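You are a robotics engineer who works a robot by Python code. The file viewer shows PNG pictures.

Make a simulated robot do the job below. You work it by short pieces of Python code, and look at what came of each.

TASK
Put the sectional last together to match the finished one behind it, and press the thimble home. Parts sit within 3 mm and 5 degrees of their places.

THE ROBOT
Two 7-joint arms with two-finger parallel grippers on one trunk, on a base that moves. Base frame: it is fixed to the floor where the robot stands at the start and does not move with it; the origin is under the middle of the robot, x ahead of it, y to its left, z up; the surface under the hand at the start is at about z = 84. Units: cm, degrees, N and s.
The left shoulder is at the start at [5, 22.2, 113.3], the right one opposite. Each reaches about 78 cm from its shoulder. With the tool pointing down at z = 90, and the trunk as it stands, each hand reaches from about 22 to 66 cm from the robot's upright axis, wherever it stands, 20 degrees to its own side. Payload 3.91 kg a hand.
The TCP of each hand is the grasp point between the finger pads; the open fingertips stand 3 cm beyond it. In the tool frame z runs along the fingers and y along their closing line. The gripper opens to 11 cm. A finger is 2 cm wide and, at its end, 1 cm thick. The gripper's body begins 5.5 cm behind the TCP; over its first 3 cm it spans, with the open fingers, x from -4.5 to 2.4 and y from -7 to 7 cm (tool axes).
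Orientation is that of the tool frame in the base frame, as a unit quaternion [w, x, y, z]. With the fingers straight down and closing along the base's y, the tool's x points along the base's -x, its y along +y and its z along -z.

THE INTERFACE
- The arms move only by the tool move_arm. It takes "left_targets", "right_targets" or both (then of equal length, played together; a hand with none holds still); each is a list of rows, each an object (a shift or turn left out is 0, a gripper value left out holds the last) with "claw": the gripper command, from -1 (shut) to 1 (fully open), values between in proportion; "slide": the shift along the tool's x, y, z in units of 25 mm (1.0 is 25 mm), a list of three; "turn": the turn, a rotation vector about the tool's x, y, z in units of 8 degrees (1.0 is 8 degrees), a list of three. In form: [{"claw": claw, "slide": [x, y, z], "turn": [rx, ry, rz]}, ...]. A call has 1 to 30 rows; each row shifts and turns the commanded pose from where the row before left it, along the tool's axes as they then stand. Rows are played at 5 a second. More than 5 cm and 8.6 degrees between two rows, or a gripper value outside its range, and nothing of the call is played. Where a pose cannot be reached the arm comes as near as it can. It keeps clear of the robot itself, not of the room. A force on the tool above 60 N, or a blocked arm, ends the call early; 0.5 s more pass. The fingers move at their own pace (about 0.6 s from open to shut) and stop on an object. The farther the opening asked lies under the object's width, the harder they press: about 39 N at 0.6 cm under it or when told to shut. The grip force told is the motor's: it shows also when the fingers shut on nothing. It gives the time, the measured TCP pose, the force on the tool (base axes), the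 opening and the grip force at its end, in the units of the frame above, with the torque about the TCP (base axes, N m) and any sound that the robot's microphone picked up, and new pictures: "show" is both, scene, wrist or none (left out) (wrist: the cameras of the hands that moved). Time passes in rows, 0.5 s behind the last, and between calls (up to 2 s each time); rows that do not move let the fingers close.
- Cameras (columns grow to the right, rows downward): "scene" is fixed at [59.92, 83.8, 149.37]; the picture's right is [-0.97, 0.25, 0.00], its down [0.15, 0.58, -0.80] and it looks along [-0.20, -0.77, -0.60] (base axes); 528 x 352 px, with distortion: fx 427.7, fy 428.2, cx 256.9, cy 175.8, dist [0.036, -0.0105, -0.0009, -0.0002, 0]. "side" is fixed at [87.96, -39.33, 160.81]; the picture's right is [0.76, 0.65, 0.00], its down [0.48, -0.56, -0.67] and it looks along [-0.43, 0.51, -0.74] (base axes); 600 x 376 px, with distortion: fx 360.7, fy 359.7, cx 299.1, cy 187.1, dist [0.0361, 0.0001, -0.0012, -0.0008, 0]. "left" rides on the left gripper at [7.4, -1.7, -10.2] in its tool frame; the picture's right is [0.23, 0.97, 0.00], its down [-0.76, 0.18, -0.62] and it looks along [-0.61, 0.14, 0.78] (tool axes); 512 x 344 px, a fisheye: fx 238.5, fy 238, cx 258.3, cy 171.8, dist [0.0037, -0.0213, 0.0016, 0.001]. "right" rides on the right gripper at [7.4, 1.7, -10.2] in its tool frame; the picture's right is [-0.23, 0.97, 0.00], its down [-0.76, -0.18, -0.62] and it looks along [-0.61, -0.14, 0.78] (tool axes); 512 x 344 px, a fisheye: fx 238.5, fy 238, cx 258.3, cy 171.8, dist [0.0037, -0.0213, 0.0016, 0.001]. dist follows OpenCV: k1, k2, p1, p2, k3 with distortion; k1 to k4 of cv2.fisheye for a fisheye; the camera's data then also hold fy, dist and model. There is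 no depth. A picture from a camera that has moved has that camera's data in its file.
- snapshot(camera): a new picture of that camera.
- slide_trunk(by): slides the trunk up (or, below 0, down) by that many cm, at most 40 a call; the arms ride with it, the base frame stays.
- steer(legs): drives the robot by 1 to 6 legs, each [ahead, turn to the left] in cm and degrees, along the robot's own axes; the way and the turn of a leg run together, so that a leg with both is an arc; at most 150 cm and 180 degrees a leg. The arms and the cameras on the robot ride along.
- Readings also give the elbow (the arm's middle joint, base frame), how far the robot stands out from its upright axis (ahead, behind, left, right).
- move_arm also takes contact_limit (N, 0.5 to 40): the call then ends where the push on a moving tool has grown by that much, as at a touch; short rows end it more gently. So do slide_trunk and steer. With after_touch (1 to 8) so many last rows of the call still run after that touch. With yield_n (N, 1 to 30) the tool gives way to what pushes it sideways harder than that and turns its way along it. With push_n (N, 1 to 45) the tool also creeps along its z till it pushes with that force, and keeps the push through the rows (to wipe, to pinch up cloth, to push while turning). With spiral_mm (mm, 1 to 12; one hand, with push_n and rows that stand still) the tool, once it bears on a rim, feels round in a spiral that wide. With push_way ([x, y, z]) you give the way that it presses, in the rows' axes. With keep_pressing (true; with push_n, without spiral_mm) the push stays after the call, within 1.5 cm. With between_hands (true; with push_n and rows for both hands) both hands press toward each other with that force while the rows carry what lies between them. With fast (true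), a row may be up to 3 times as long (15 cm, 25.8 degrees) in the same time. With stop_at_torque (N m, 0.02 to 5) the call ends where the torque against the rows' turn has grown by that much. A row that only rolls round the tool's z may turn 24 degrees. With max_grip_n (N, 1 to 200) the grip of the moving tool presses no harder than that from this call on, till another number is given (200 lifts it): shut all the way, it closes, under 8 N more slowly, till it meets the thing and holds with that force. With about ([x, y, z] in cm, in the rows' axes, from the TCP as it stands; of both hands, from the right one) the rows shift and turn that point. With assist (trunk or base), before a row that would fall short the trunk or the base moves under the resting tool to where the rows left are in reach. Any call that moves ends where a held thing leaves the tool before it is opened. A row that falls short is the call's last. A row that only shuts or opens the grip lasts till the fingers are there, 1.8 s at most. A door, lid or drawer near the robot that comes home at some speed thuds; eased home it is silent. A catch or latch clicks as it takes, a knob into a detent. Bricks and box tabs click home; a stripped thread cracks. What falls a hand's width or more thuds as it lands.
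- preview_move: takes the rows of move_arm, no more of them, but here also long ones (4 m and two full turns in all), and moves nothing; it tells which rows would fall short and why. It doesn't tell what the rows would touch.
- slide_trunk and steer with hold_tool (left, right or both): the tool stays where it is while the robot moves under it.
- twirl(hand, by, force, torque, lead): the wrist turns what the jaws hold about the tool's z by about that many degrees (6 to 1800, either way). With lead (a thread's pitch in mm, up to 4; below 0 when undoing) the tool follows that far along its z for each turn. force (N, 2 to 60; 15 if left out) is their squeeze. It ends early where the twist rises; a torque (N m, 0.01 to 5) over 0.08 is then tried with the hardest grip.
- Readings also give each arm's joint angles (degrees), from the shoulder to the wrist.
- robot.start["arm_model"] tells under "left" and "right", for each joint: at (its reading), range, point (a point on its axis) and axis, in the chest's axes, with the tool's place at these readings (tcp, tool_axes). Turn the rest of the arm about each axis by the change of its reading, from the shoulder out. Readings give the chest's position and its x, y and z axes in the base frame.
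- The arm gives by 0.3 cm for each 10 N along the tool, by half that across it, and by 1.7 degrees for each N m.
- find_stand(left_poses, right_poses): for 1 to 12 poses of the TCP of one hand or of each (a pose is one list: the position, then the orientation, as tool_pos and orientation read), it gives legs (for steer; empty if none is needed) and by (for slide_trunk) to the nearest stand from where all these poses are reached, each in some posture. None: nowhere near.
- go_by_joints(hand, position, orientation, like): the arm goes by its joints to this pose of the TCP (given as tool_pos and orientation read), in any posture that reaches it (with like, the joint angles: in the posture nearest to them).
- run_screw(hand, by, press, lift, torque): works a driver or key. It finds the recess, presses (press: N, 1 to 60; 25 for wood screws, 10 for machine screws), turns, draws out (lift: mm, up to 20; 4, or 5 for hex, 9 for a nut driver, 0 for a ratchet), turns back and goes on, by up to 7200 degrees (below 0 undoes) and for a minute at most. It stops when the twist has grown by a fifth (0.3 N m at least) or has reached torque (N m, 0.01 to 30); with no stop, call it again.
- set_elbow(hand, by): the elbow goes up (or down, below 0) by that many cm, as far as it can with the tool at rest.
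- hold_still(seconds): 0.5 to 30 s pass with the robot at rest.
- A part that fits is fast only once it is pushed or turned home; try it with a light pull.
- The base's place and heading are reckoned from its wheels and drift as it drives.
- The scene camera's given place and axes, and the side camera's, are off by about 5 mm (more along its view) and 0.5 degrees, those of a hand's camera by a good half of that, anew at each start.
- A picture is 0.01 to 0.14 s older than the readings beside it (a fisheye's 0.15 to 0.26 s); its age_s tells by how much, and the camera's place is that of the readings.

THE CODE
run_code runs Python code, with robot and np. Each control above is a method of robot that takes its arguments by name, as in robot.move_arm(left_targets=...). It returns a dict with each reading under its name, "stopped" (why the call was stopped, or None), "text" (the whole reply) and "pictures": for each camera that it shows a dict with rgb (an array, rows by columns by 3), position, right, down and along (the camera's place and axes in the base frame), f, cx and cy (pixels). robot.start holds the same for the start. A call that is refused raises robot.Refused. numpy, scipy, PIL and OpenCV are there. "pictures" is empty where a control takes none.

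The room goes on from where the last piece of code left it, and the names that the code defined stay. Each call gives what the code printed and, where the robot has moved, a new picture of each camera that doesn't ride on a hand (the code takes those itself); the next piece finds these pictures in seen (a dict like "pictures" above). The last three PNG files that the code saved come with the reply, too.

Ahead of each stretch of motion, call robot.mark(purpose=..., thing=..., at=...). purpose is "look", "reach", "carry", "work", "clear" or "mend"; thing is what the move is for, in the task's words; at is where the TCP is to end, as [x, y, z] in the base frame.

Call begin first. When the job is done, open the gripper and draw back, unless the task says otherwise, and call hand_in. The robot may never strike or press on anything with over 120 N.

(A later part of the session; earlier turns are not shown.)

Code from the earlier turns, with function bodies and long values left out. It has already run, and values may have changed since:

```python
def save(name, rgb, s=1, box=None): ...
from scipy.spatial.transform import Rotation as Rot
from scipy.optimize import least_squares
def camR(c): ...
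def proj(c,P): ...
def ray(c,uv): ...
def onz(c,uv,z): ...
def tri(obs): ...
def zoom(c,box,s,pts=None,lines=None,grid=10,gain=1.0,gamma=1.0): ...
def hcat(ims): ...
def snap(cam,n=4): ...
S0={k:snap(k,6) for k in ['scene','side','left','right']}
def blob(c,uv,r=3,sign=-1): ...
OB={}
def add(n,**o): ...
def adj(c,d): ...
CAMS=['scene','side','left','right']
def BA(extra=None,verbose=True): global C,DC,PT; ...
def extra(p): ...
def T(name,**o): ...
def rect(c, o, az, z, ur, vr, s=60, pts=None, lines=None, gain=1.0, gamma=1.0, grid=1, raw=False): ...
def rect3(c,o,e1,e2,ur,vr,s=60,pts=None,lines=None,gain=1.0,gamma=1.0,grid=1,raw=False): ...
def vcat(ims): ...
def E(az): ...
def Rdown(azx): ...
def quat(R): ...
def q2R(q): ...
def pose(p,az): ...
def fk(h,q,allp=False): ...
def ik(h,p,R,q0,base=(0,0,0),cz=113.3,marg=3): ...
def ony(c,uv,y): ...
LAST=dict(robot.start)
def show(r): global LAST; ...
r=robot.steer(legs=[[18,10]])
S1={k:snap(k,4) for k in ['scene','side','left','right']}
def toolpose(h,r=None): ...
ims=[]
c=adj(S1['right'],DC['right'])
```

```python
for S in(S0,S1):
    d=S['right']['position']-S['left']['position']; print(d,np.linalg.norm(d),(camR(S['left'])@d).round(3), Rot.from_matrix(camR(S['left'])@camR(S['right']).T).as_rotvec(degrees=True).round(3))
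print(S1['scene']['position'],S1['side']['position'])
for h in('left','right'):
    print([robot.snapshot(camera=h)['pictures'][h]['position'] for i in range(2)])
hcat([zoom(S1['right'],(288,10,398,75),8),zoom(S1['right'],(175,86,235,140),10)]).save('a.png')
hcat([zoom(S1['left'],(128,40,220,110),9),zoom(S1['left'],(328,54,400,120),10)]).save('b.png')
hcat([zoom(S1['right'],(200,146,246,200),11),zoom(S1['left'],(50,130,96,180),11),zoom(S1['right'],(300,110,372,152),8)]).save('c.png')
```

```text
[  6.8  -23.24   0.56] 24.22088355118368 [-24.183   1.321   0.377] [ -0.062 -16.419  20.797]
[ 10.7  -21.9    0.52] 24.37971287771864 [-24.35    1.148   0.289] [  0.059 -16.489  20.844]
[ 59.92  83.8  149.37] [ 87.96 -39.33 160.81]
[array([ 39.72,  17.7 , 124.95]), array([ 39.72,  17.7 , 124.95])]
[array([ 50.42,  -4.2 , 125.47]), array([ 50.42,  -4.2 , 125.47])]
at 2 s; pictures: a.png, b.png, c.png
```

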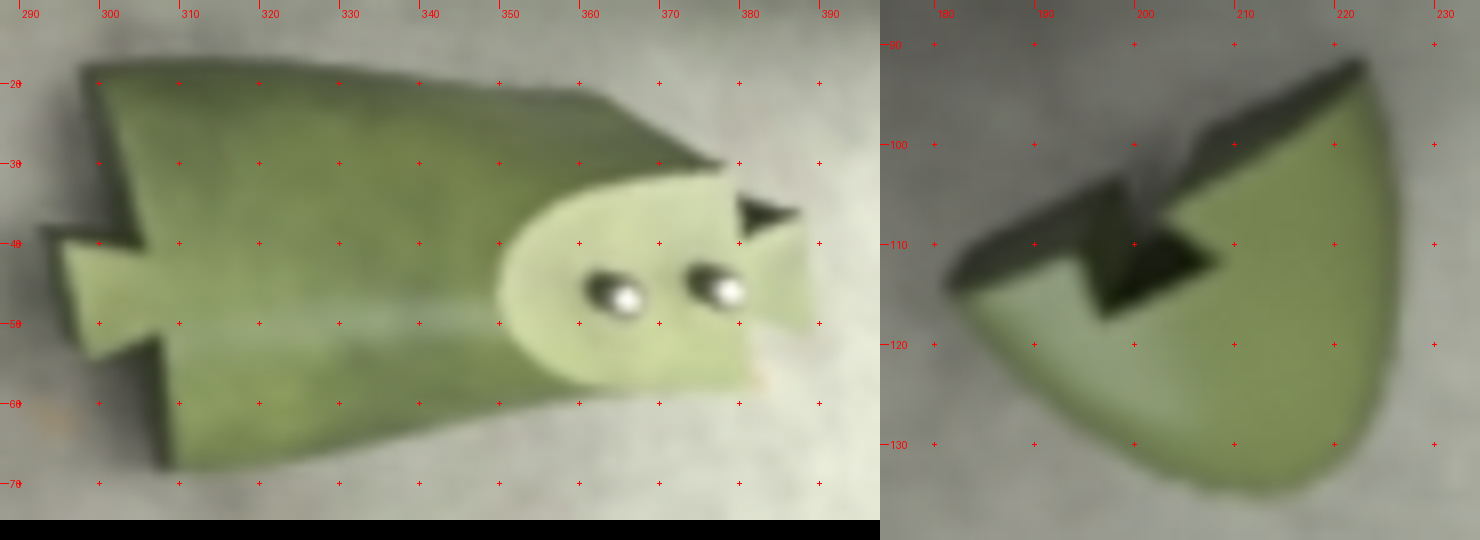

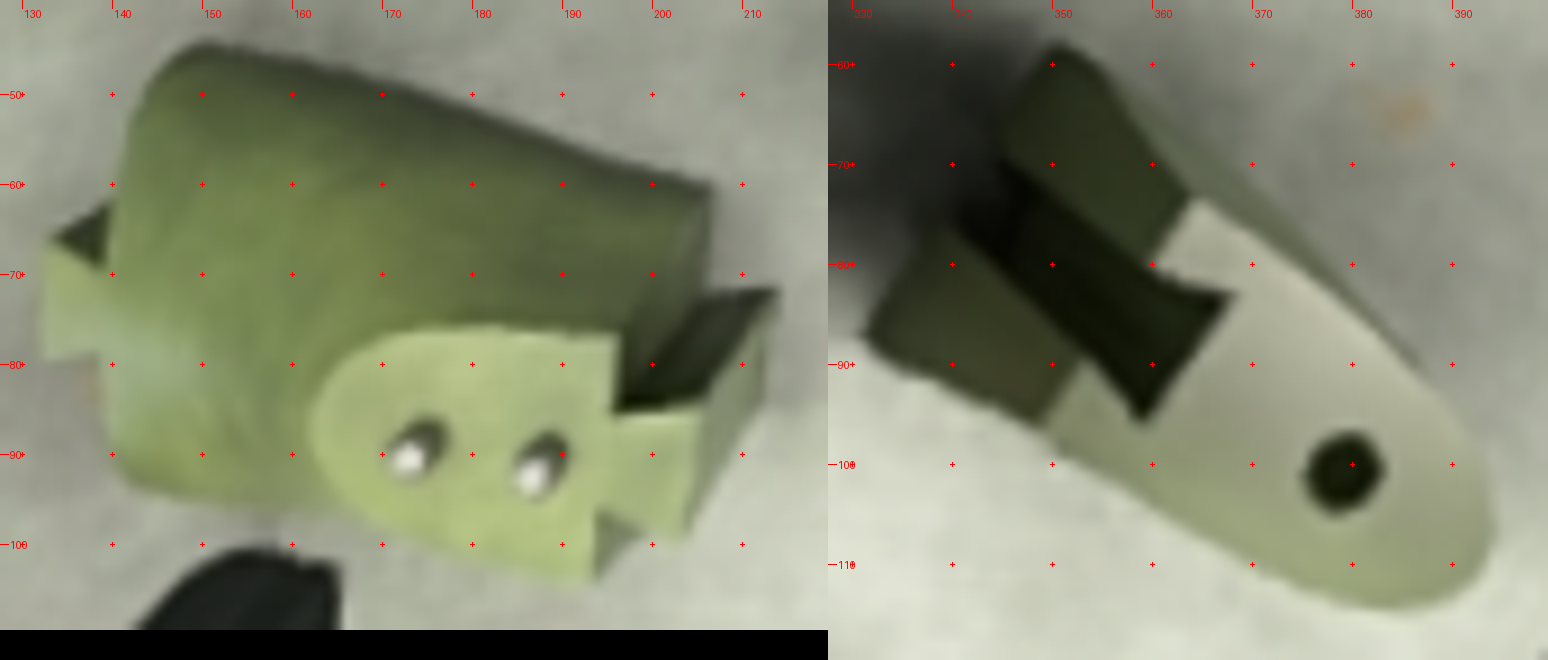

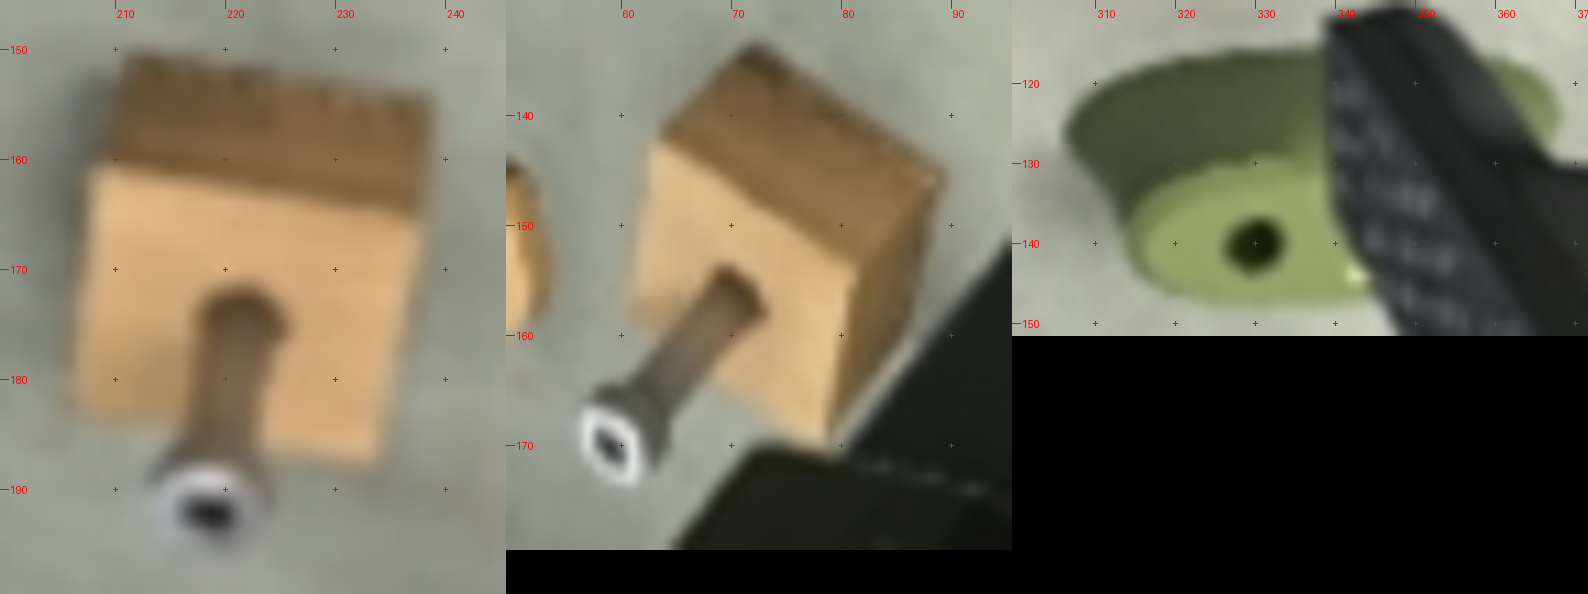

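```python
NOM={'left':(np.array([7.4,-1.7,-10.2]),np.array([[0.2291,0.9734,0],[-0.7614,0.1792,-0.623],[-0.6064,0.1427,0.7822]])),
     'right':(np.array([7.4,1.7,-10.2]),np.array([[-0.2291,0.9734,0],[-0.7614,-0.1792,-0.623],[-0.6064,-0.1427,0.7822]]))}
def orth(M): u,_,v=np.linalg.svd(M); return u@v
NOM={h:(p,orth(M)) for h,(p,M) in NOM.items()}
VW={}
def addview(name,cam,c,r=None,ep=1):
    d=dict(cam=cam,c=c,ep=ep)
    if cam in NOM:
        p,R=toolpose(cam,r); R2=orth(camR(c)).T@NOM[cam][1]; p2=c['position']-R2@NOM[cam][0]
        d['p']=(p+p2)/2; d['R']=orth(R+2*R2)
    VW[name]=d
for k in S0: addview(k,k,S0[k],robot.start,0)
addview('L1','left',S1['left']); addview('R1','right',S1['right'])
def mk(c,p,Rc):
    o=dict(c); o['position']=p; o['right'],o['down'],o['along']=Rc; return o
def rv(d): return Rot.from_rotvec(np.radians(d)).as_matrix()
def mount(h,d):
    p,M=NOM[h]; return p+M.T@d[:3], rv(d[3:])@M
def toolcam(h,c): # camera in tool frame
    p,M=mount(h,DC[h]); return mk(c,p,M)
FING={'left':[((1,-5.5,3),(165.2,102.6)),((-1,-5.5,3),(164,130.3)),((1,5.5,3),(341.7,139.2)),((-1,5.5,3),(331.3,162.5))],
      'right':[((1,-5.5,3),(174.2,146.2)),((-1,-5.5,3),(184.2,167.8)),((1,5.5,3),(338.7,111.6)),((-1,5.5,3),(339.8,137.8))]}
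add('tanA1',L1=blob(S1['left'],(305.5,74.9)),R1=blob(S1['right'],(433.7,17.3)))
add('tanA2',L1=blob(S1['left'],(300.5,86.2)),R1=blob(S1['right'],(433.4,27.3)))
add('brA1',L1=(328,131.8),R1=(459,61.8)); add('brA2',L1=(319.8,139.3),R1=(455.9,70.2))
add('tanB1',L1=(110.5,113.8),R1=(267.6,106.2)); add('tanB2',L1=(106.2,120.6),R1=(262.7,116))
add('heelhole',L1=blob(S1['left'],(379.1,100.8),6)); add('conehole',R1=blob(S1['right'],(330.1,140.1),5))
add('thimble',L1=(59,169.9),R1=(218.4,192)); add('pinF',L1=(173,90.3),R1=(365.8,47)); add('pinR',L1=(186.6,92.3),R1=(378.7,45.9))
add('scrL',R1=blob(S1['right'],(245.5,21.5),5,1)); add('brB2',R1=(269.3,206.1))
# part corners as landmarks
add('m_ro+',scene=(201.3,200.3),side=(335.3,180.6),left=(237.2,188.2),right=(422.5,132),L1=(204,99.7),R1=(389.2,51.5))
add('m_ro-',scene=(212.6,196.8),side=(327,177.3),left=(237.3,177.6),right=(422,121.2),L1=(205.6,85),R1=(388,35.8))
add('m_rf+',scene=(193.6,197.3),side=(336.5,186),left=(229.3,191.2),L1=(193.3,104.3))
add('m_rf-',scene=(214.2,191.3),side=(321.3,179.7),left=(228.8,173.4),right=(415.8,119.6),L1=(196.3,76.8),R1=(379,31))
add('m_rn-',scene=(208.2,192.8),left=(229.2,178.8),right=(416.7,125.3),L1=(195.3,85.6),R1=(380.4,39.5))
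add('m_rn+',scene=(200.3,195.6),side=(331.3,184),left=(229.3,185.7),L1=(193.8,96))
add('m_fo-',scene=(194.3,175.6),side=(299.5,223.4),left=(170,160.5),L1=(132.6,66.2),R1=(295.3,39.7))
add('m_fo+',scene=(184.6,178.6),side=(308.8,227.7),left=(171.7,169),L1=(132.3,79.7),R1=(298.3,55))
add('m_fn-',side=(303.8,218.6),left=(176.7,163.3),L1=(139.3,69.8),R1=(306.2,41.2))
add('m_fn+',side=(310.2,221.2),scene=(188,180),L1=(138.8,78.6),R1=(307.7,51))
add('m_fob-',side=(299.8,231.4),left=(174.5,150.7),R1=(292,37.7))
add('m_rob-',scene=(214.4,224),left=(239.3,153.6),L1=(214.4,71.3))
add('h_f+',scene=(271,261.4),side=(349.5,129.7),right=(489.5,84),L1=(348.5,96.5))
add('h_f-',scene=(295,257.7),side=(338.2,122.7),right=(492.3,65),left=(364.7,149),L1=(364,73))
add('h_n+',scene=(278.3,260.3),side=(345.3,127.2),right=(490.7,78.3),L1=(353.3,89.3))
add('h_n-',scene=(287.8,258.7),side=(341.2,124.7),right=(491.5,71),left=(361.2,155),L1=(359.2,80.5))
add('h_d+',scene=(278.5,266.8),side=(349.7,126),right=(493.3,80.5),L1=(359,96.5))
add('h_d-',scene=(292.4,265.2),side=(343.3,122.1),right=(495,69.7),left=(367.8,155.3),L1=(368.8,82.8))
add('t_d+',scene=(141.8,148.6),side=(295.8,294.6),right=(283.5,189.7),R1=(208.8,111.7))
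add('t_d-',scene=(138,144.3),side=(292,306.4),right=(274,194.8),R1=(196.8,117.8))
add('t_n+',side=(288.7,293.5),right=(279,187.8),R1=(201.8,107))
add('t_n-',side=(286.3,301.3),right=(272.5,190.7),R1=(194.3,111))
add('b_c1',scene=(68.7,162.8),side=(372.3,338.3),R1=(233.7,187.8),L1=(78.3,170.5))
add('b_c2',scene=(93,162.8),side=(352.3,316.3),R1=(238,165.7),L1=(81.5,153.8))
add('b_c3',scene=(100.6,149.2),side=(329.3,334),R1=(208,160.3),L1=(63,141.7))
from scipy.sparse import lil_matrix
def BA2(extra=None,verbose=True,only=None):
    global C,PT,DC,TP,EP
    names=[n for n in OB if len(OB[n])>=2]; vs=[v for v in VW if 'p' in VW[v]]
    def unpack(x):
        dc={k:x[6*i:6*i+6] for i,k in enumerate(CAMS)}; ep=x[24:27]
        dv={k:x[27+6*i:33+6*i] for i,k in enumerate(vs)}
        pts=dict(zip(names,x[27+6*len(vs):].reshape(-1,3))); cs={};tp={}
        Re=rv([0,0,ep[2]]); te=np.array([ep[0],ep[1],0])
        for v,d in VW.items():
            if v in dv:
                p=d['p']+dv[v][:3]; R=rv(dv[v][3:])@d['R']
                if d['ep']==0: p=Re@p+te; R=Re@R
                mp,M=mount(d['cam'],dc[d['cam']]); cs[v]=mk(d['c'],p+R@mp,M@R.T); tp[v]=(p,R)
            else:
                c=adj(d['c'],dc[d['cam']]); cs[v]=mk(c,Re@c['position']+te,camR(c)@Re.T)
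        return dc,dv,pts,cs,tp,ep
    ns={v:[n for n in names if v in OB[n]] for v in VW}
    ob={v:np.array([OB[n][v] for n in ns[v]]) for v in VW}
    sg={v:np.array([0.45 if '_' in n else 0.25 for n in ns[v]])[:,None] for v in VW}
    def res(x):
        dc,dv,pts,cs,tp,ep=unpack(x); r=[]
        for v in VW:
            if ns[v]: r.append(((proj(cs[v],[pts[n] for n in ns[v]])-ob[v])/sg[v]).ravel())
        for k in CAMS:
            s=np.array([.35,.35,.7,.35,.35,.35]) if k in('scene','side') else np.array([.25,.25,.45,.25,.25,.25])
            r.append(dc[k]/s)
        r.append(ep/np.array([.7,.7,.7]))
        for v in vs: r.append(dv[v]/np.array([.07,.07,.07,.07,.07,.07]))
        for h in FING:
            mp,M=mount(h,dc[h]); r.append(((proj(mk(S0[h],mp,M),[f[0] for f in FING[h]])-[f[1] for f in FING[h]])/0.8).ravel())
        if extra: r.append(extra(pts))
        return np.concatenate(r)
    x0=np.r_[np.concatenate([DC[k] for k in CAMS]),np.zeros(3+6*len(vs)),np.zeros(3*len(names))]
    cs=unpack(x0)[3]
    x0[27+6*len(vs):]=np.array([tri([(cs[k],uv) for k,uv in OB[n].items()])[0] for n in names]).ravel()
    s=least_squares(res,x0,loss='soft_l1',f_scale=2.0,max_nfev=40)
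    DC,dv,PT,C,TP,EP=unpack(s.x)
    if verbose:
        for k in CAMS: print(k,DC[k].round(2))
        print('ep',EP.round(2))
        for k in vs: print(' ',k,dv[k].round(2),TP[k][0].round(2))
        for h in FING: print(h,'fingers',(proj(toolcam(h,S0[h]),[f[0] for f in FING[h]])-[f[1] for f in FING[h]]).round(1).tolist())
        for n in names:
            e={k:np.abs(proj(C[k],PT[n])[0]-OB[n][k]).max().round(1) for k in OB[n]}
            if only is None or n.startswith(only): print(n,PT[n].round(2),{k:float(v) for k,v in e.items() if v>0.45})
BA2(extra)
```

```text
scene [-0.19  0.29  0.85 -0.13 -0.03  0.13]
side [ 0.2   0.53  0.37  0.25 -0.15  0.06]
left [ 0.22  0.04  0.87  0.05 -0.08 -0.07]
right [ 0.09 -0.24 -0.23 -0.12 -0.37 -0.1 ]
ep [0.53 0.22 0.24]
  left [-0.01  0.02  0.01  0.01 -0.01  0.02] [ 31.83  13.9  114.68]
  right [-0.   -0.01 -0.05  0.01  0.03 -0.02] [ 38.71 -12.89 115.08]
  L1 [ 0.   -0.02  0.01 -0.    0.01 -0.02] [ 46.65  20.64 114.73]
  R1 [-0.01  0.02  0.05  0.01 -0.03  0.02] [ 58.02  -4.51 115.09]
left fingers [[0.3, -0.5], [0.5, 0.8], [0.3, -0.8], [-1.2, 0.5]]
right fingers [[-0.5, -0.5], [0.8, 0.5], [-0.3, -0.4], [0.1, 0.3]]
tanA1 [46.58 29.59 84.86] {'R1': 1.3}
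tanA2 [48.83 29.79 84.83] {}
brA1 [54.51 39.04 84.84] {}
brA2 [56.66 38.48 84.83] {}
tanB1 [67.05 -2.95 84.83] {}
tanB2 [69.01 -3.93 84.85] {}
heelhole [43.36 40.15 91.62] {}
conehole [71.97  7.97 89.49] {}
thimble [ 80.16 -12.87  92.99] {}
sthimble [86.53 23.76 98.16] {}
pinF [54.42 11.08 92.65] {}
pinR [54.03 13.15 92.69] {}
brB1 [95.37 -3.51 84.85] {}
brB2 [93.21 -3.24 84.83] {}
scrL [51.51 -5.89 84.46] {}
scrR [ 56.08 -29.78  84.64] {}
pl1 [ 60.63 -27.48  85.29] {'right': 0.6, 'left': 0.7}
pl2 [ 51.05 -29.36  85.27] {}
pl3 [46.99 -8.04 85.23] {}
pl4 [56.51 -6.34 85.26] {}
m_ro+ [54.78 15.73 91.6 ] {'left': 0.6}
m_ro- [52.37 15.25 91.6 ] {'L1': 0.6}
m_rf+ [56.09 14.43 91.56] {'scene': 0.5}
m_rf- [51.76 13.6  91.62] {}
m_rn- [53.04 13.9  91.68] {}
m_rn+ [54.71 14.15 91.57] {}
m_fo- [54.67  1.64 87.52] {}
m_fo+ [57.12  2.08 87.4 ] {'left': 0.9}
m_fn- [54.77  3.23 87.92] {'side': 0.5}
m_fn+ [56.39  3.52 87.96] {}
m_fob- [54.69  1.61 84.02] {}
m_rob- [52.42 15.22 83.9 ] {}
h_f+ [45.34 35.12 91.6 ] {}
h_f- [40.95 35.32 91.64] {}
h_n+ [43.98 35.16 91.64] {}
h_n- [42.29 35.26 91.66] {'left': 0.5}
h_d+ [44.46 36.61 91.63] {}
h_d- [41.92 36.78 91.6 ] {'left': 0.5, 'L1': 0.5}
t_d+ [ 66.27 -13.21  87.57] {}
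t_d- [ 67.29 -15.58  87.5 ] {}
t_n+ [ 65.07 -14.13  88.03] {}
t_n- [ 65.78 -15.66  87.81] {}
b_c1 [ 83.58 -10.48  88.1 ] {'scene': 0.8, 'side': 0.6, 'R1': 1.0}
b_c2 [78.06 -9.22 87.76] {}
b_c3 [ 76.58 -15.06  87.67] {}
at 2 s; pictures: none, as the robot has not moved
```

```python
def azof(R): return np.degrees(np.arctan2(R[1,0],R[0,0]))
CMD={'left':dict(p=TP['L1'][0].copy(),az=azof(TP['L1'][1])%360,claw=1.0),'right':dict(p=TP['R1'][0].copy(),az=azof(TP['R1'][1])%360,claw=1.0)}
print(CMD)
def bez(P,t):
    P=[np.array(p,float) for p in P]
    while len(P)>1: P=[(1-t)*a+t*b for a,b in zip(P[:-1],P[1:])]
    return P[0]
def ease(n,a=0.25):
    t=(np.arange(n)+.5)/n; v=np.minimum(1,np.minimum(t,1-t)/a+0.15); return np.r_[0,np.cumsum(v)/v.sum()]
def plan(h,pts,az=None,claw=None,n=None,vmax=4.0,azspan=(0,1),start=None):
    c=start or CMD[h]; az=c['az'] if az is None else az; claw=c['claw'] if claw is None else claw
    P=[c['p']]+list(pts); tt=np.linspace(0,1,400); B=np.array([bez(P,t) for t in tt])
    L=np.r_[0,np.cumsum(np.linalg.norm(np.diff(B,axis=0),axis=1))]
    for N in ([n] if n else range(1,61)):
        s=ease(N); ps=np.array([np.interp(s*L[-1],L,B[:,i]) for i in range(3)]).T
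        f=np.clip((s-azspan[0])/(azspan[1]-azspan[0]),0,1); azs=c['az']+(az-c['az'])*f
        if np.linalg.norm(np.diff(ps,axis=0),axis=1).max()<=vmax and np.abs(np.diff(azs)).max()<=8.4: break
    cl=c['claw']+(claw-c['claw'])*np.clip(s*2,0,1)
    return [dict(p=ps[i],az=azs[i],claw=cl[i]) for i in range(1,len(ps))]
def torows(h,seq):
    rows=[];c=CMD[h]
    for s in seq:
        d=Rdown(c['az']).T@(s['p']-c['p'])
        rows.append({'claw':float(s['claw']),'slide':[float(v) for v in d/2.5],'turn':[0.,0.,float(-(s['az']-c['az'])/8)]}); c=s
    return rows
KEYS=['time','tool_pos','orientation','ft_force','torque','gripper_width','finger_force','joint angles']
def brief(r,hs):
    for k,v in r.items():
        if k not in('pictures','text'): LAST[k]=v
    other=[h for h in('left','right') if h not in hs]
    print('\n'.join(l for l in r['text'].split('\n') if not any(l.startswith(o+'_') for o in other) and not l.startswith(('stands','chest axes','robot x'))))
def run(seqs,**kw):
    n=max(len(s) for s in seqs.values())
    seqs={h:s+[s[-1]]*(n-len(s)) for h,s in seqs.items()}
    r=robot.move_arm(**{h+'_targets':torows(h,s) for h,s in seqs.items()},**kw)
    brief(r,list(seqs)); print('stopped:',r['stopped'])
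    for h,s in seqs.items():
        CMD[h]=dict(p=s[-1]['p'].copy(),az=s[-1]['az'],claw=s[-1]['claw'])
        p,R=toolpose(h); print(h,'cmd',CMD[h]['p'].round(2),round(CMD[h]['az'],2),'read-cmd',(p-CMD[h]['p']).round(2),'rot',Rot.from_matrix(R@Rdown(CMD[h]['az']).T).as_rotvec(degrees=True).round(2))
    return r
def prev(seqs):
    print(robot.preview_move(**{h+'_targets':torows(h,s) for h,s in seqs.items()})['text'])
cs=onz(C['R1'],np.array([[223,91.2],[180.8,114.3]]),84.4); print(cs, np.degrees(np.arctan2(*(cs[0]-cs[1])[[1,0]]))-90)
seq=plan('right',[(66.5,-14.5,104),(66.55,-14.5,93.5)],az=202,azspan=(0,.8)); print(len(seq)); prev({'right':seq})
robot.mark(purpose='reach',thing='round toe of the last',at=[66.55,-14.5,87.4])
r=run({'right':seq})
c=snap('right'); addview('R2','right',c); save('a.png',c['rgb'],3)
```

```text
{'left': {'p': array([ 46.65058118,  20.64153257, 114.73307095]), 'az': np.float64(190.26012578250052), 'claw': 1.0}, 'right': {'p': array([ 58.01811565,  -4.50523531, 115.08500866]), 'az': np.float64(190.1663319568742), 'claw': 1.0}}
[[ 63.7642214  -10.78338595  84.4       ]
 [ 67.5807519  -19.57133426  84.4       ]] 23.47489239697026
8
every row is in reach
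time: 3.9
right_tool_pos: [66.53, -14.43, 93.4]
right_orientation: [-0.002, -0.189, 0.982, 0.0]
right_ft_force: [-0.6, 0.3, -0.5]
right_torque: [0.03, -0.01, 0.04]
right_gripper_width: 10.98
right_finger_force: 0.1
right_joint angles: [92.9, 53.3, -95.1, 102.4, -88.7, 87.1, -142.5]
right_elbow: [50.13, -38.01, 113.85]
right joints allow a turn about the tool's z of: [310.0, -30.0]
trunk travel left (down, up): [-37.5, 10.7]
chest position: [18.24, 1.78, 113.17]
stopped: None
right cmd [ 66.55 -14.5   93.5 ] 202.0 read-cmd [-0.02  0.07 -0.1 ] rot [-0.04  0.22 -0.21]
at 4 s; pictures: scene, side, a.png
```

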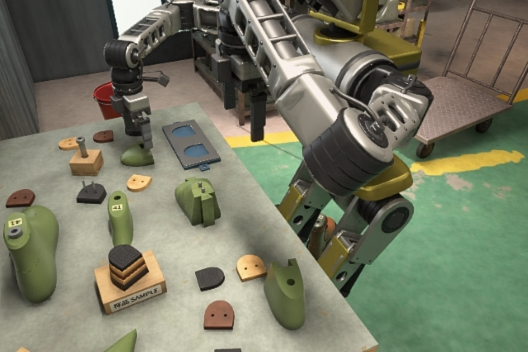

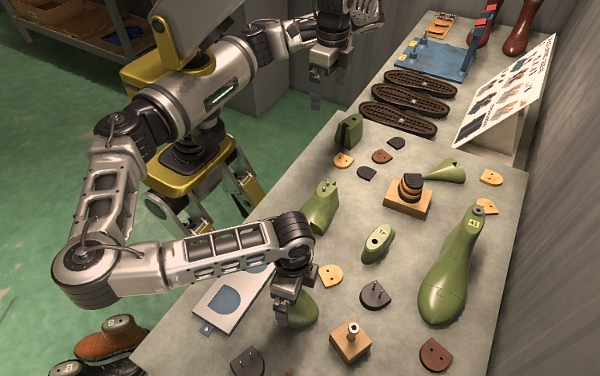

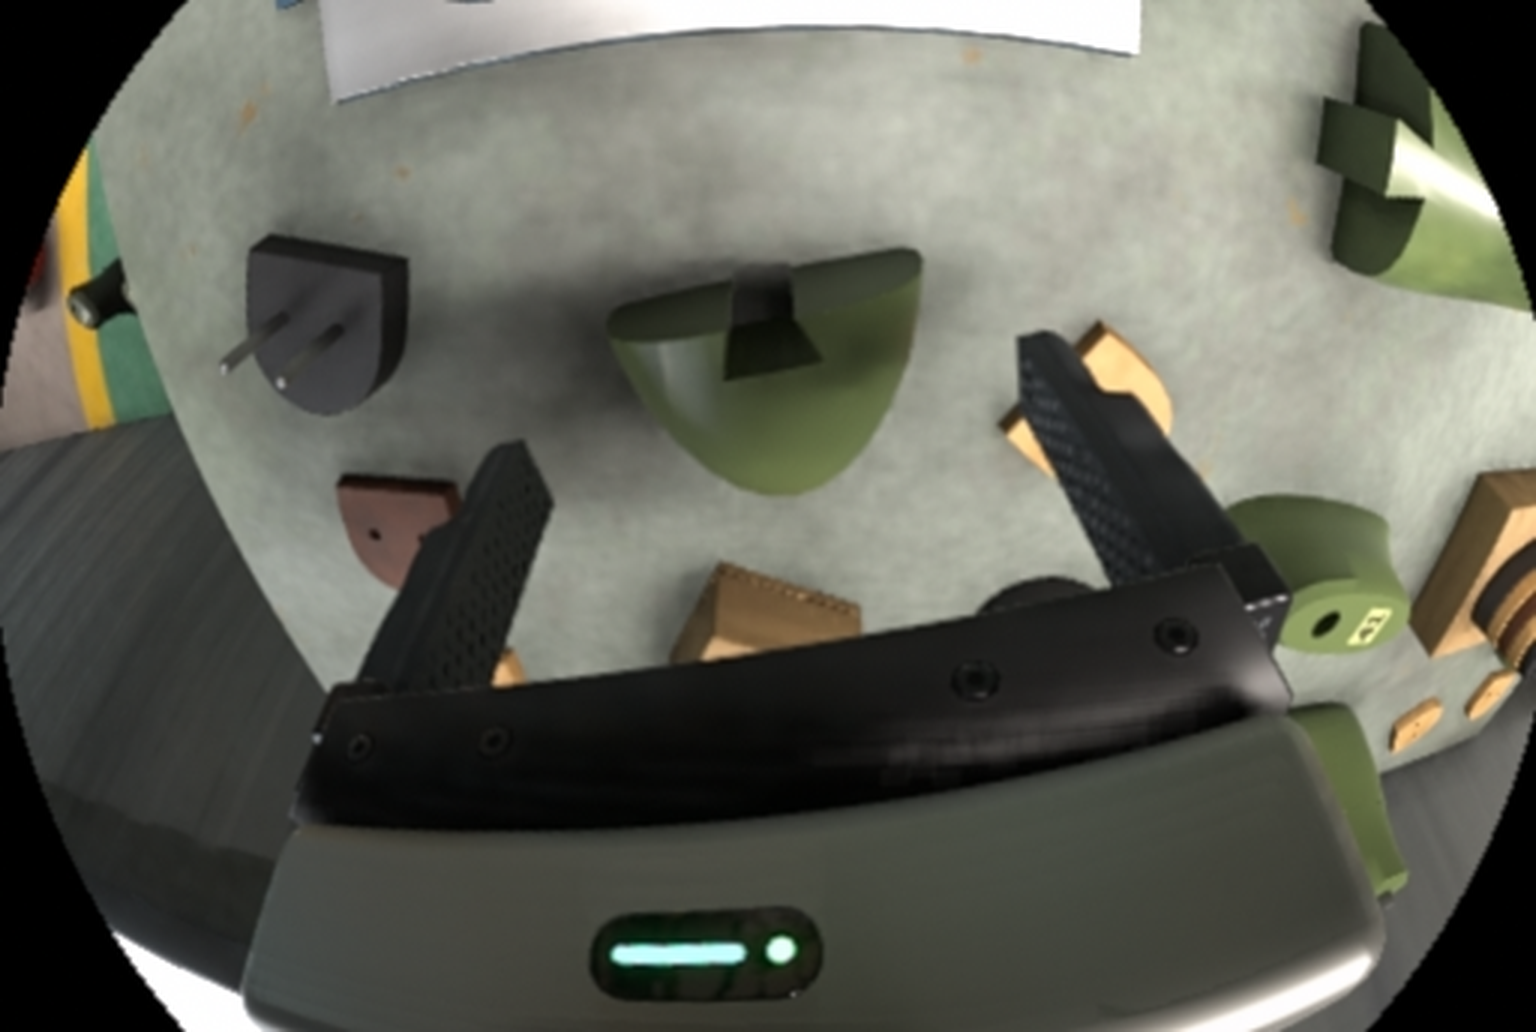

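```python
def viewcam(name):
    d=VW[name]; mp,M=mount(d['cam'],DC[d['cam']]); return mk(d['c'],d['p']+d['R']@mp,M@d['R'].T)
c=viewcam('R2'); ns=list(PT)
zoom(c,(195,72,315,170),12,pts=proj(c,[PT[n] for n in ns]),gamma=0.6).save('a.png')
hcat([zoom(c,(430,0,512,110),8,pts=proj(c,[PT[n] for n in ns]),gamma=0.6),zoom(c,(400,155,480,225),8,pts=proj(c,[PT[n] for n in ns]),gamma=0.8)]).save('b.png')
hcat([zoom(c,(95,10,135,45),10,pts=proj(c,[PT[n] for n in ns])),zoom(c,(360,0,400,35),10,pts=proj(c,[PT[n] for n in ns])),zoom(snap('scene',2),(100,50,185,175),7)]).save('c.png')
```

```text
at 4 s; pictures: a.png, b.png, c.png
```

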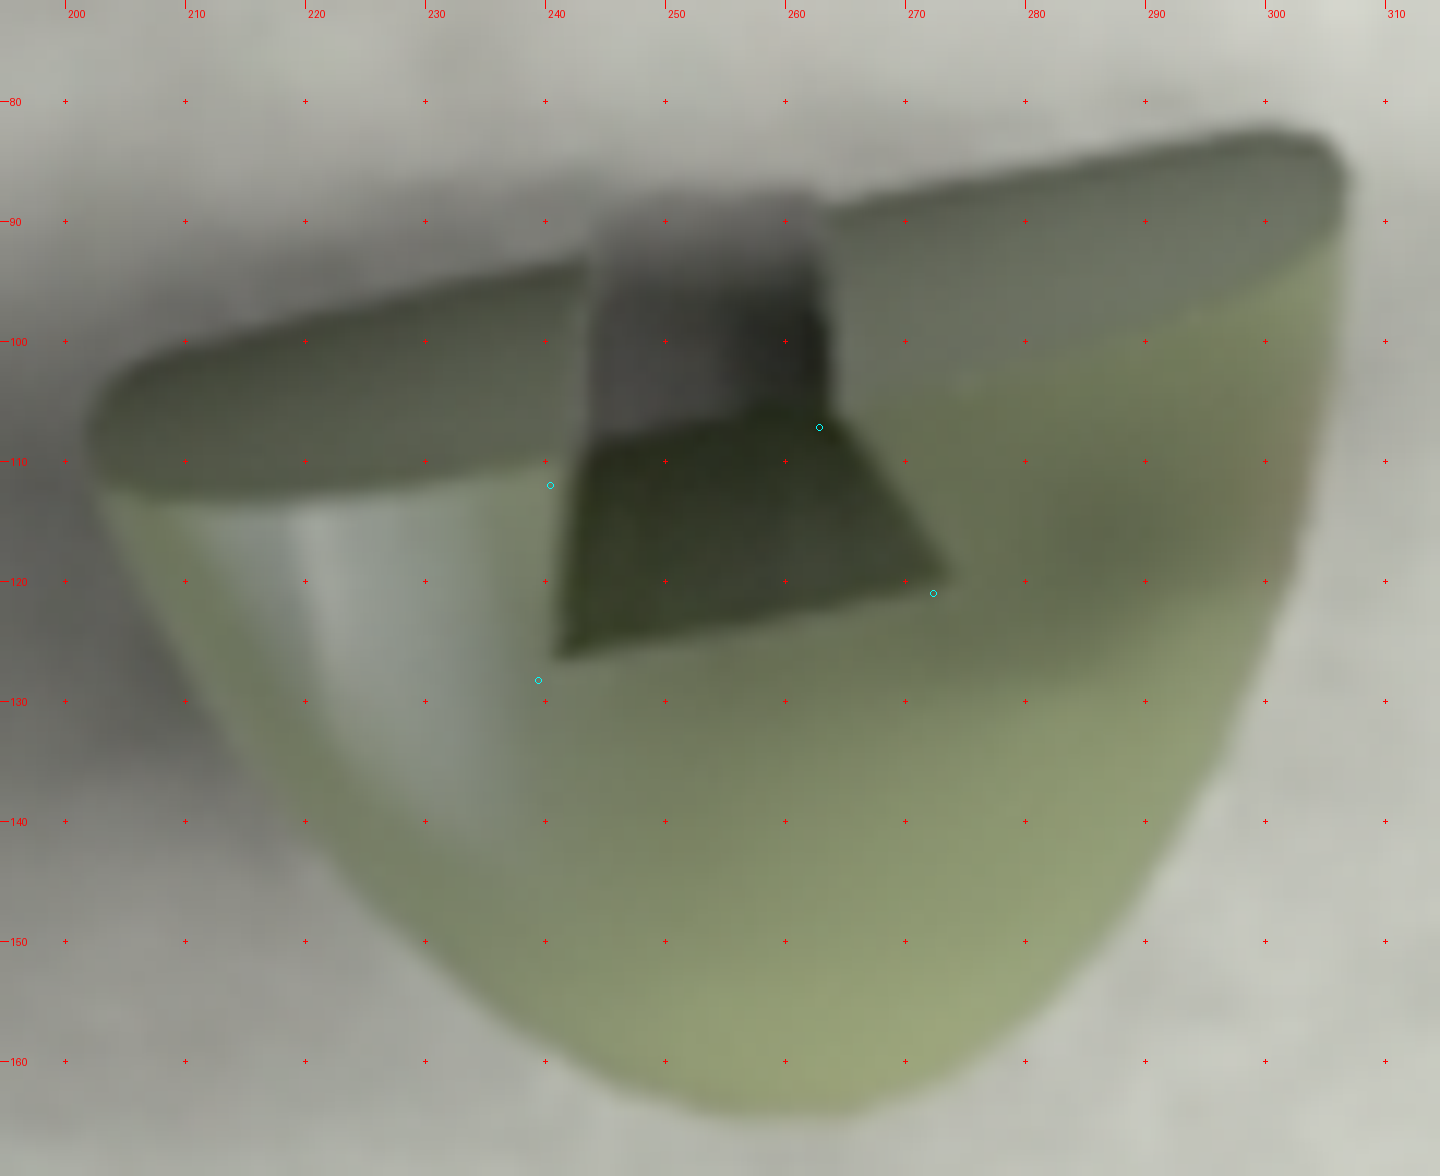

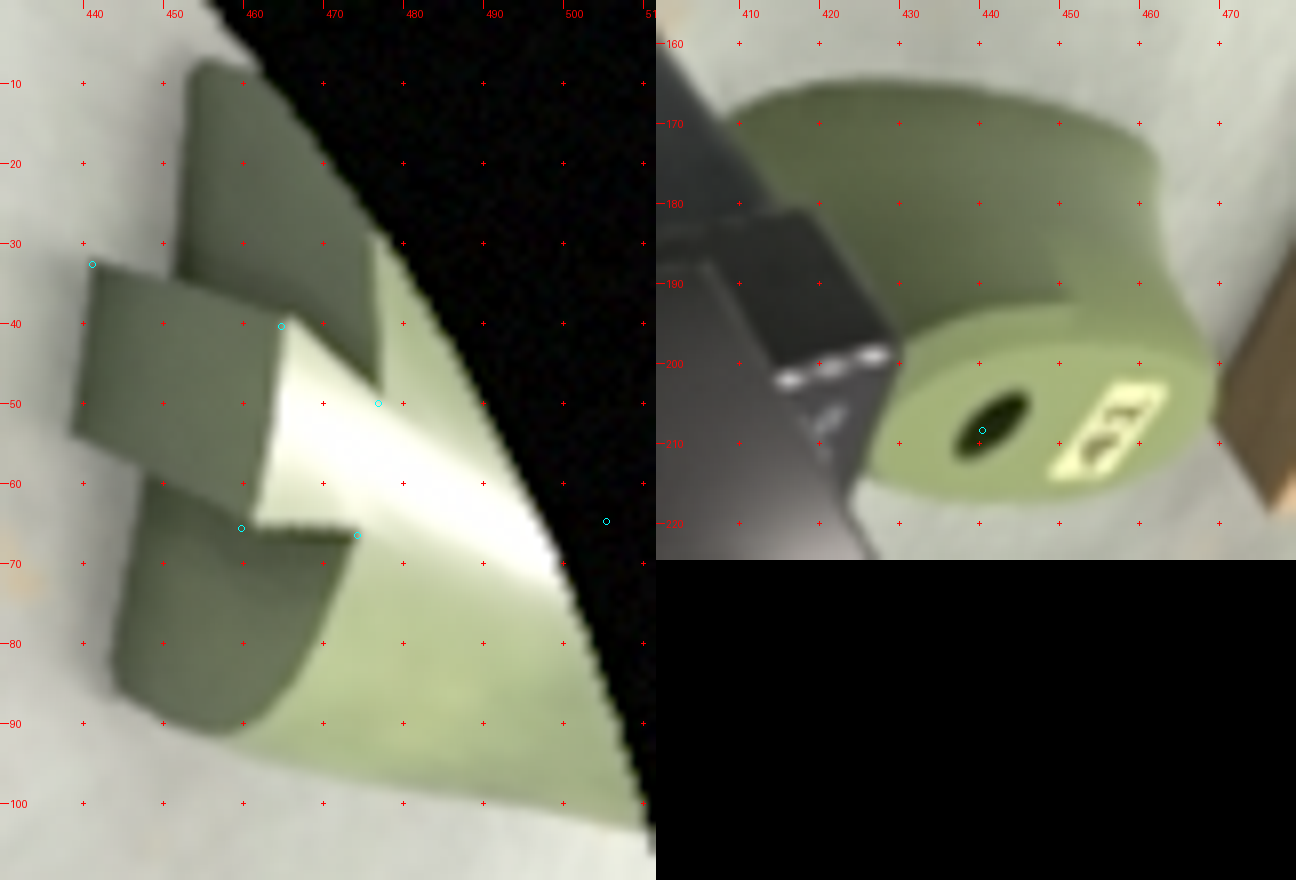

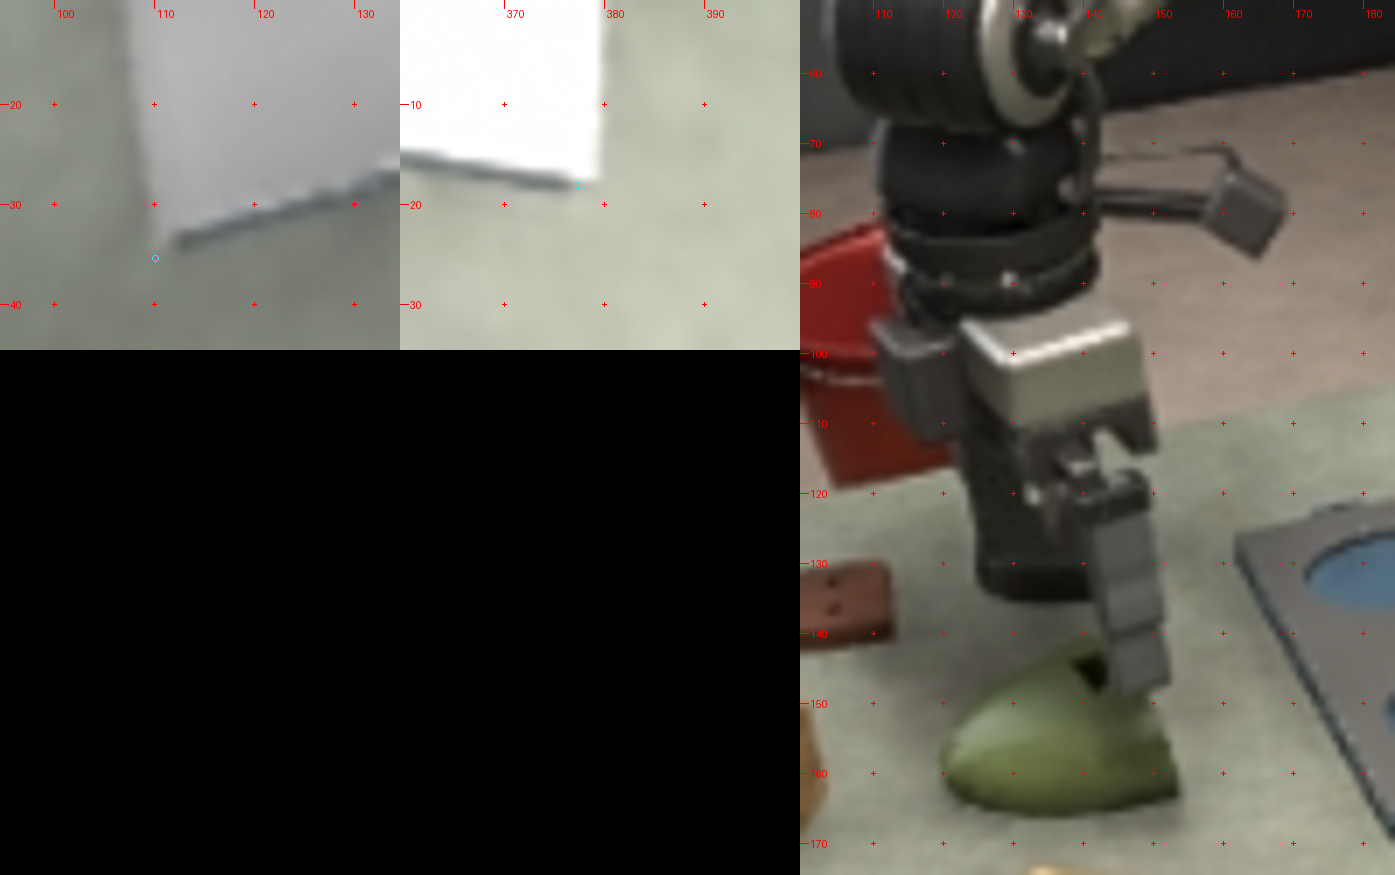

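```python
add('t_d+',R2=(274.3,119.6)); add('t_d-',R2=(240.6,126.7)); add('t_n+',R2=(264.3,105.3)); add('t_n-',R2=(242.3,109.9))
add('pl1',R2=(110.6,34.2)); add('pl4',R2=(379.5,17.6)); add('conehole',R2=blob(VW['R2']['c'],(441.5,208),6))
add('m_fo-',R2=(465.6,39)); add('m_fo+',R2=(461,65.6)); add('m_fn-',R2=(477.5,49.3)); add('m_fn+',R2=(474.4,66)); add('m_fob-',R2=(441.3,31.9))
add('m_fob+',R2=(438.3,54),side=(308.4,235.8))
BA2(extra,only=('t_','m_f','cone','pl'))
c=C['R2']
B=onz(c,np.array([[209,100.7],[225,96.8],[243.5,92.9],[263.3,89],[280,85.6],[298,82.3],[243.5,108.3],[262,104.7]]),84.0); print(B.round(2))
k=np.polyfit(B[:6,1],B[:6,0],1); print('face az',-np.degrees(np.arctan(k[0])))
o=(B[2]+B[3])/2; print(o, np.linalg.norm(B[2]-B[3]))
hcat([rect(c,o,-np.degrees(np.arctan(k[0])),z,(-2,9),(-5.5,5.5),65,gamma=.6) for z in(84,85)]).save('a.png')
```

```text
scene [-0.19  0.28  1.04 -0.16 -0.05  0.13]
side [ 0.14  0.5   0.55  0.24 -0.16  0.03]
left [ 0.22  0.04  0.86  0.02 -0.07 -0.08]
right [ 0.08 -0.23 -0.22 -0.16 -0.39 -0.12]
ep [0.53 0.25 0.24]
  left [-0.01  0.    0.02  0.   -0.01  0.02] [ 31.84  13.93 114.69]
  right [-0.    0.01 -0.06  0.01  0.03 -0.01] [ 38.71 -12.83 115.07]
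  L1 [-0.01 -0.01  0.01  0.    0.02 -0.03] [ 46.64  20.65 114.73]
  R1 [-0.04  0.04  0.04  0.02 -0.02  0.01] [ 57.98  -4.48 115.07]
  R2 [ 0.05 -0.03  0.02  0.01 -0.    0.  ] [ 66.5  -14.45  93.52]
left fingers [[0.3, -0.5], [0.5, 0.9], [0.3, -0.8], [-1.2, 0.5]]
right fingers [[-0.5, -0.5], [0.8, 0.5], [-0.3, -0.4], [0.1, 0.3]]
conehole [71.86  7.99 89.55] {}
pl1 [ 60.55 -27.39  85.39] {'left': 0.7}
pl2 [ 50.98 -29.26  85.36] {}
pl3 [46.94 -7.98 85.32] {}
pl4 [56.46 -6.25 85.37] {}
m_fo- [54.57  1.66 87.58] {}
m_fo+ [57.08  2.13 87.5 ] {'left': 1.1}
m_fn- [54.71  3.26 87.97] {'side': 0.5}
m_fn+ [56.35  3.53 87.98] {}
m_fob- [54.64  1.64 84.02] {}
t_d+ [ 66.16 -13.13  87.64] {}
t_d- [ 67.17 -15.53  87.55] {}
t_n+ [ 64.96 -14.08  88.08] {}
t_n- [ 65.64 -15.58  87.85] {}
m_fob+ [56.99  2.26 83.76] {}
[[ 66.77 -18.62  84.  ]
 [ 66.23 -17.23  84.  ]
 [ 65.67 -15.67  84.  ]
 [ 65.06 -14.04  84.  ]
 [ 64.52 -12.68  84.  ]
 [ 63.94 -11.22  84.  ]
 [ 67.13 -15.49  84.  ]
 [ 66.54 -13.91  84.  ]]
face az 20.79336627596652
[ 65.36445828 -14.85334331  84.        ] 1.7397871460488428
at 4 s; pictures: a.png
```

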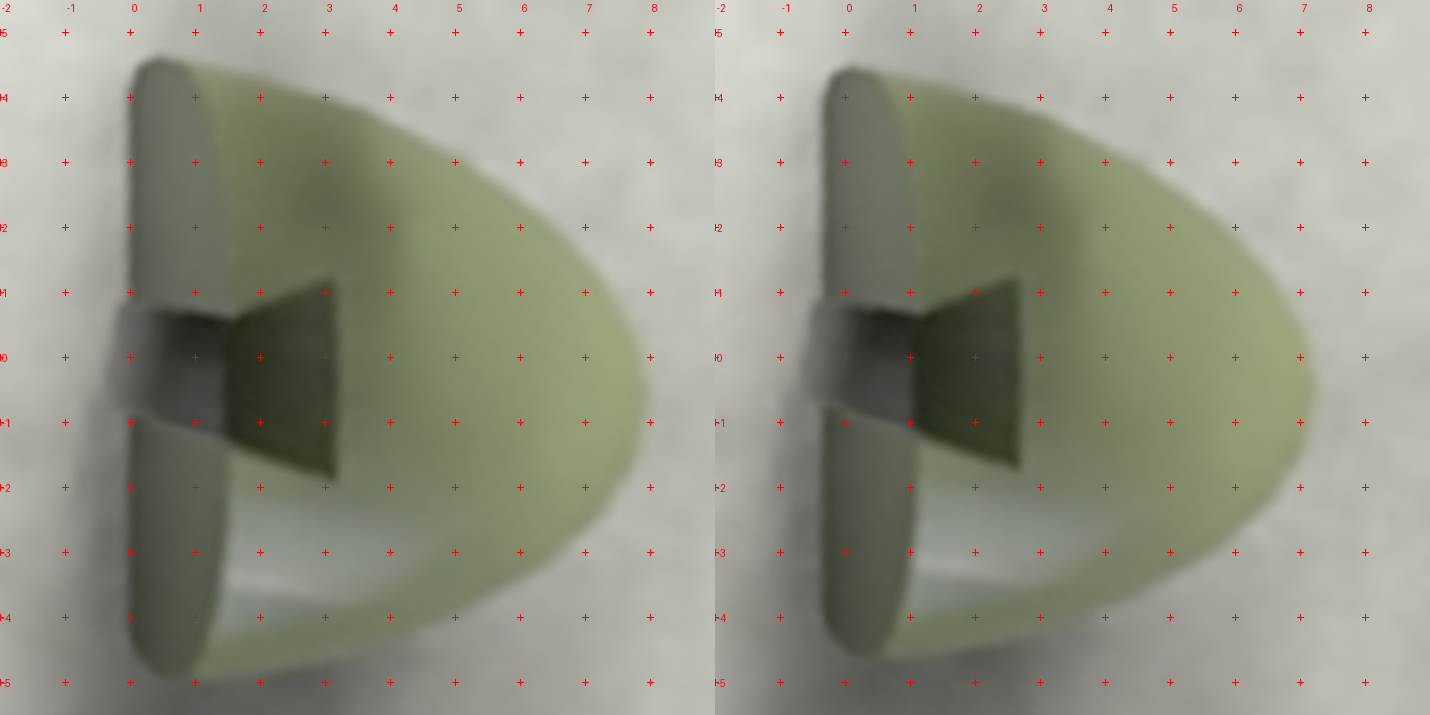

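```python
toe_o=np.array([65.36,-14.85,84.0]); toe_az=21.0
g=toe_o+1.22*E(toe_az)+np.array([0,0,3.38]); print(g)
seq=plan('right',[g],az=toe_az+180,vmax=2.0)
seq+= [dict(seq[-1]),dict(seq[-1],claw=0.72),dict(seq[-1],claw=-1.0)]
robot.mark(purpose='reach',thing='round toe of the last',at=[float(v) for v in g])
r=run({'right':seq})
c=snap('right'); addview('R3','right',c); save('a.png',c['rgb'],3)
```

```text
[ 66.49896812 -14.4127911   87.38      ]
time: 6.5
right_tool_pos: [66.52, -14.28, 87.27]
right_orientation: [0.001, -0.184, 0.983, -0.003]
right_ft_force: [0.1, -0.2, 0.1]
right_mean force: [-0.26, 0.27, 0.01]
right_torque: [-0.01, 0.0, 0.0]
right_gripper_width: 8.87
right_finger_force: 38.4
right_joint angles: [86.0, 52.2, -97.7, 101.1, -94.9, 79.9, -141.5]
right_elbow: [50.59, -37.79, 111.68]
right joints allow a turn about the tool's z of: [310.0, -30.0]
trunk travel left (down, up): [-37.5, 10.7]
chest position: [18.24, 1.78, 113.17]
stopped: None
right cmd [ 66.5  -14.41  87.38] 201.0 read-cmd [ 0.02  0.13 -0.11] rot [-0.32 -0.18  0.2 ]
at 7 s; pictures: scene, side, a.png
```

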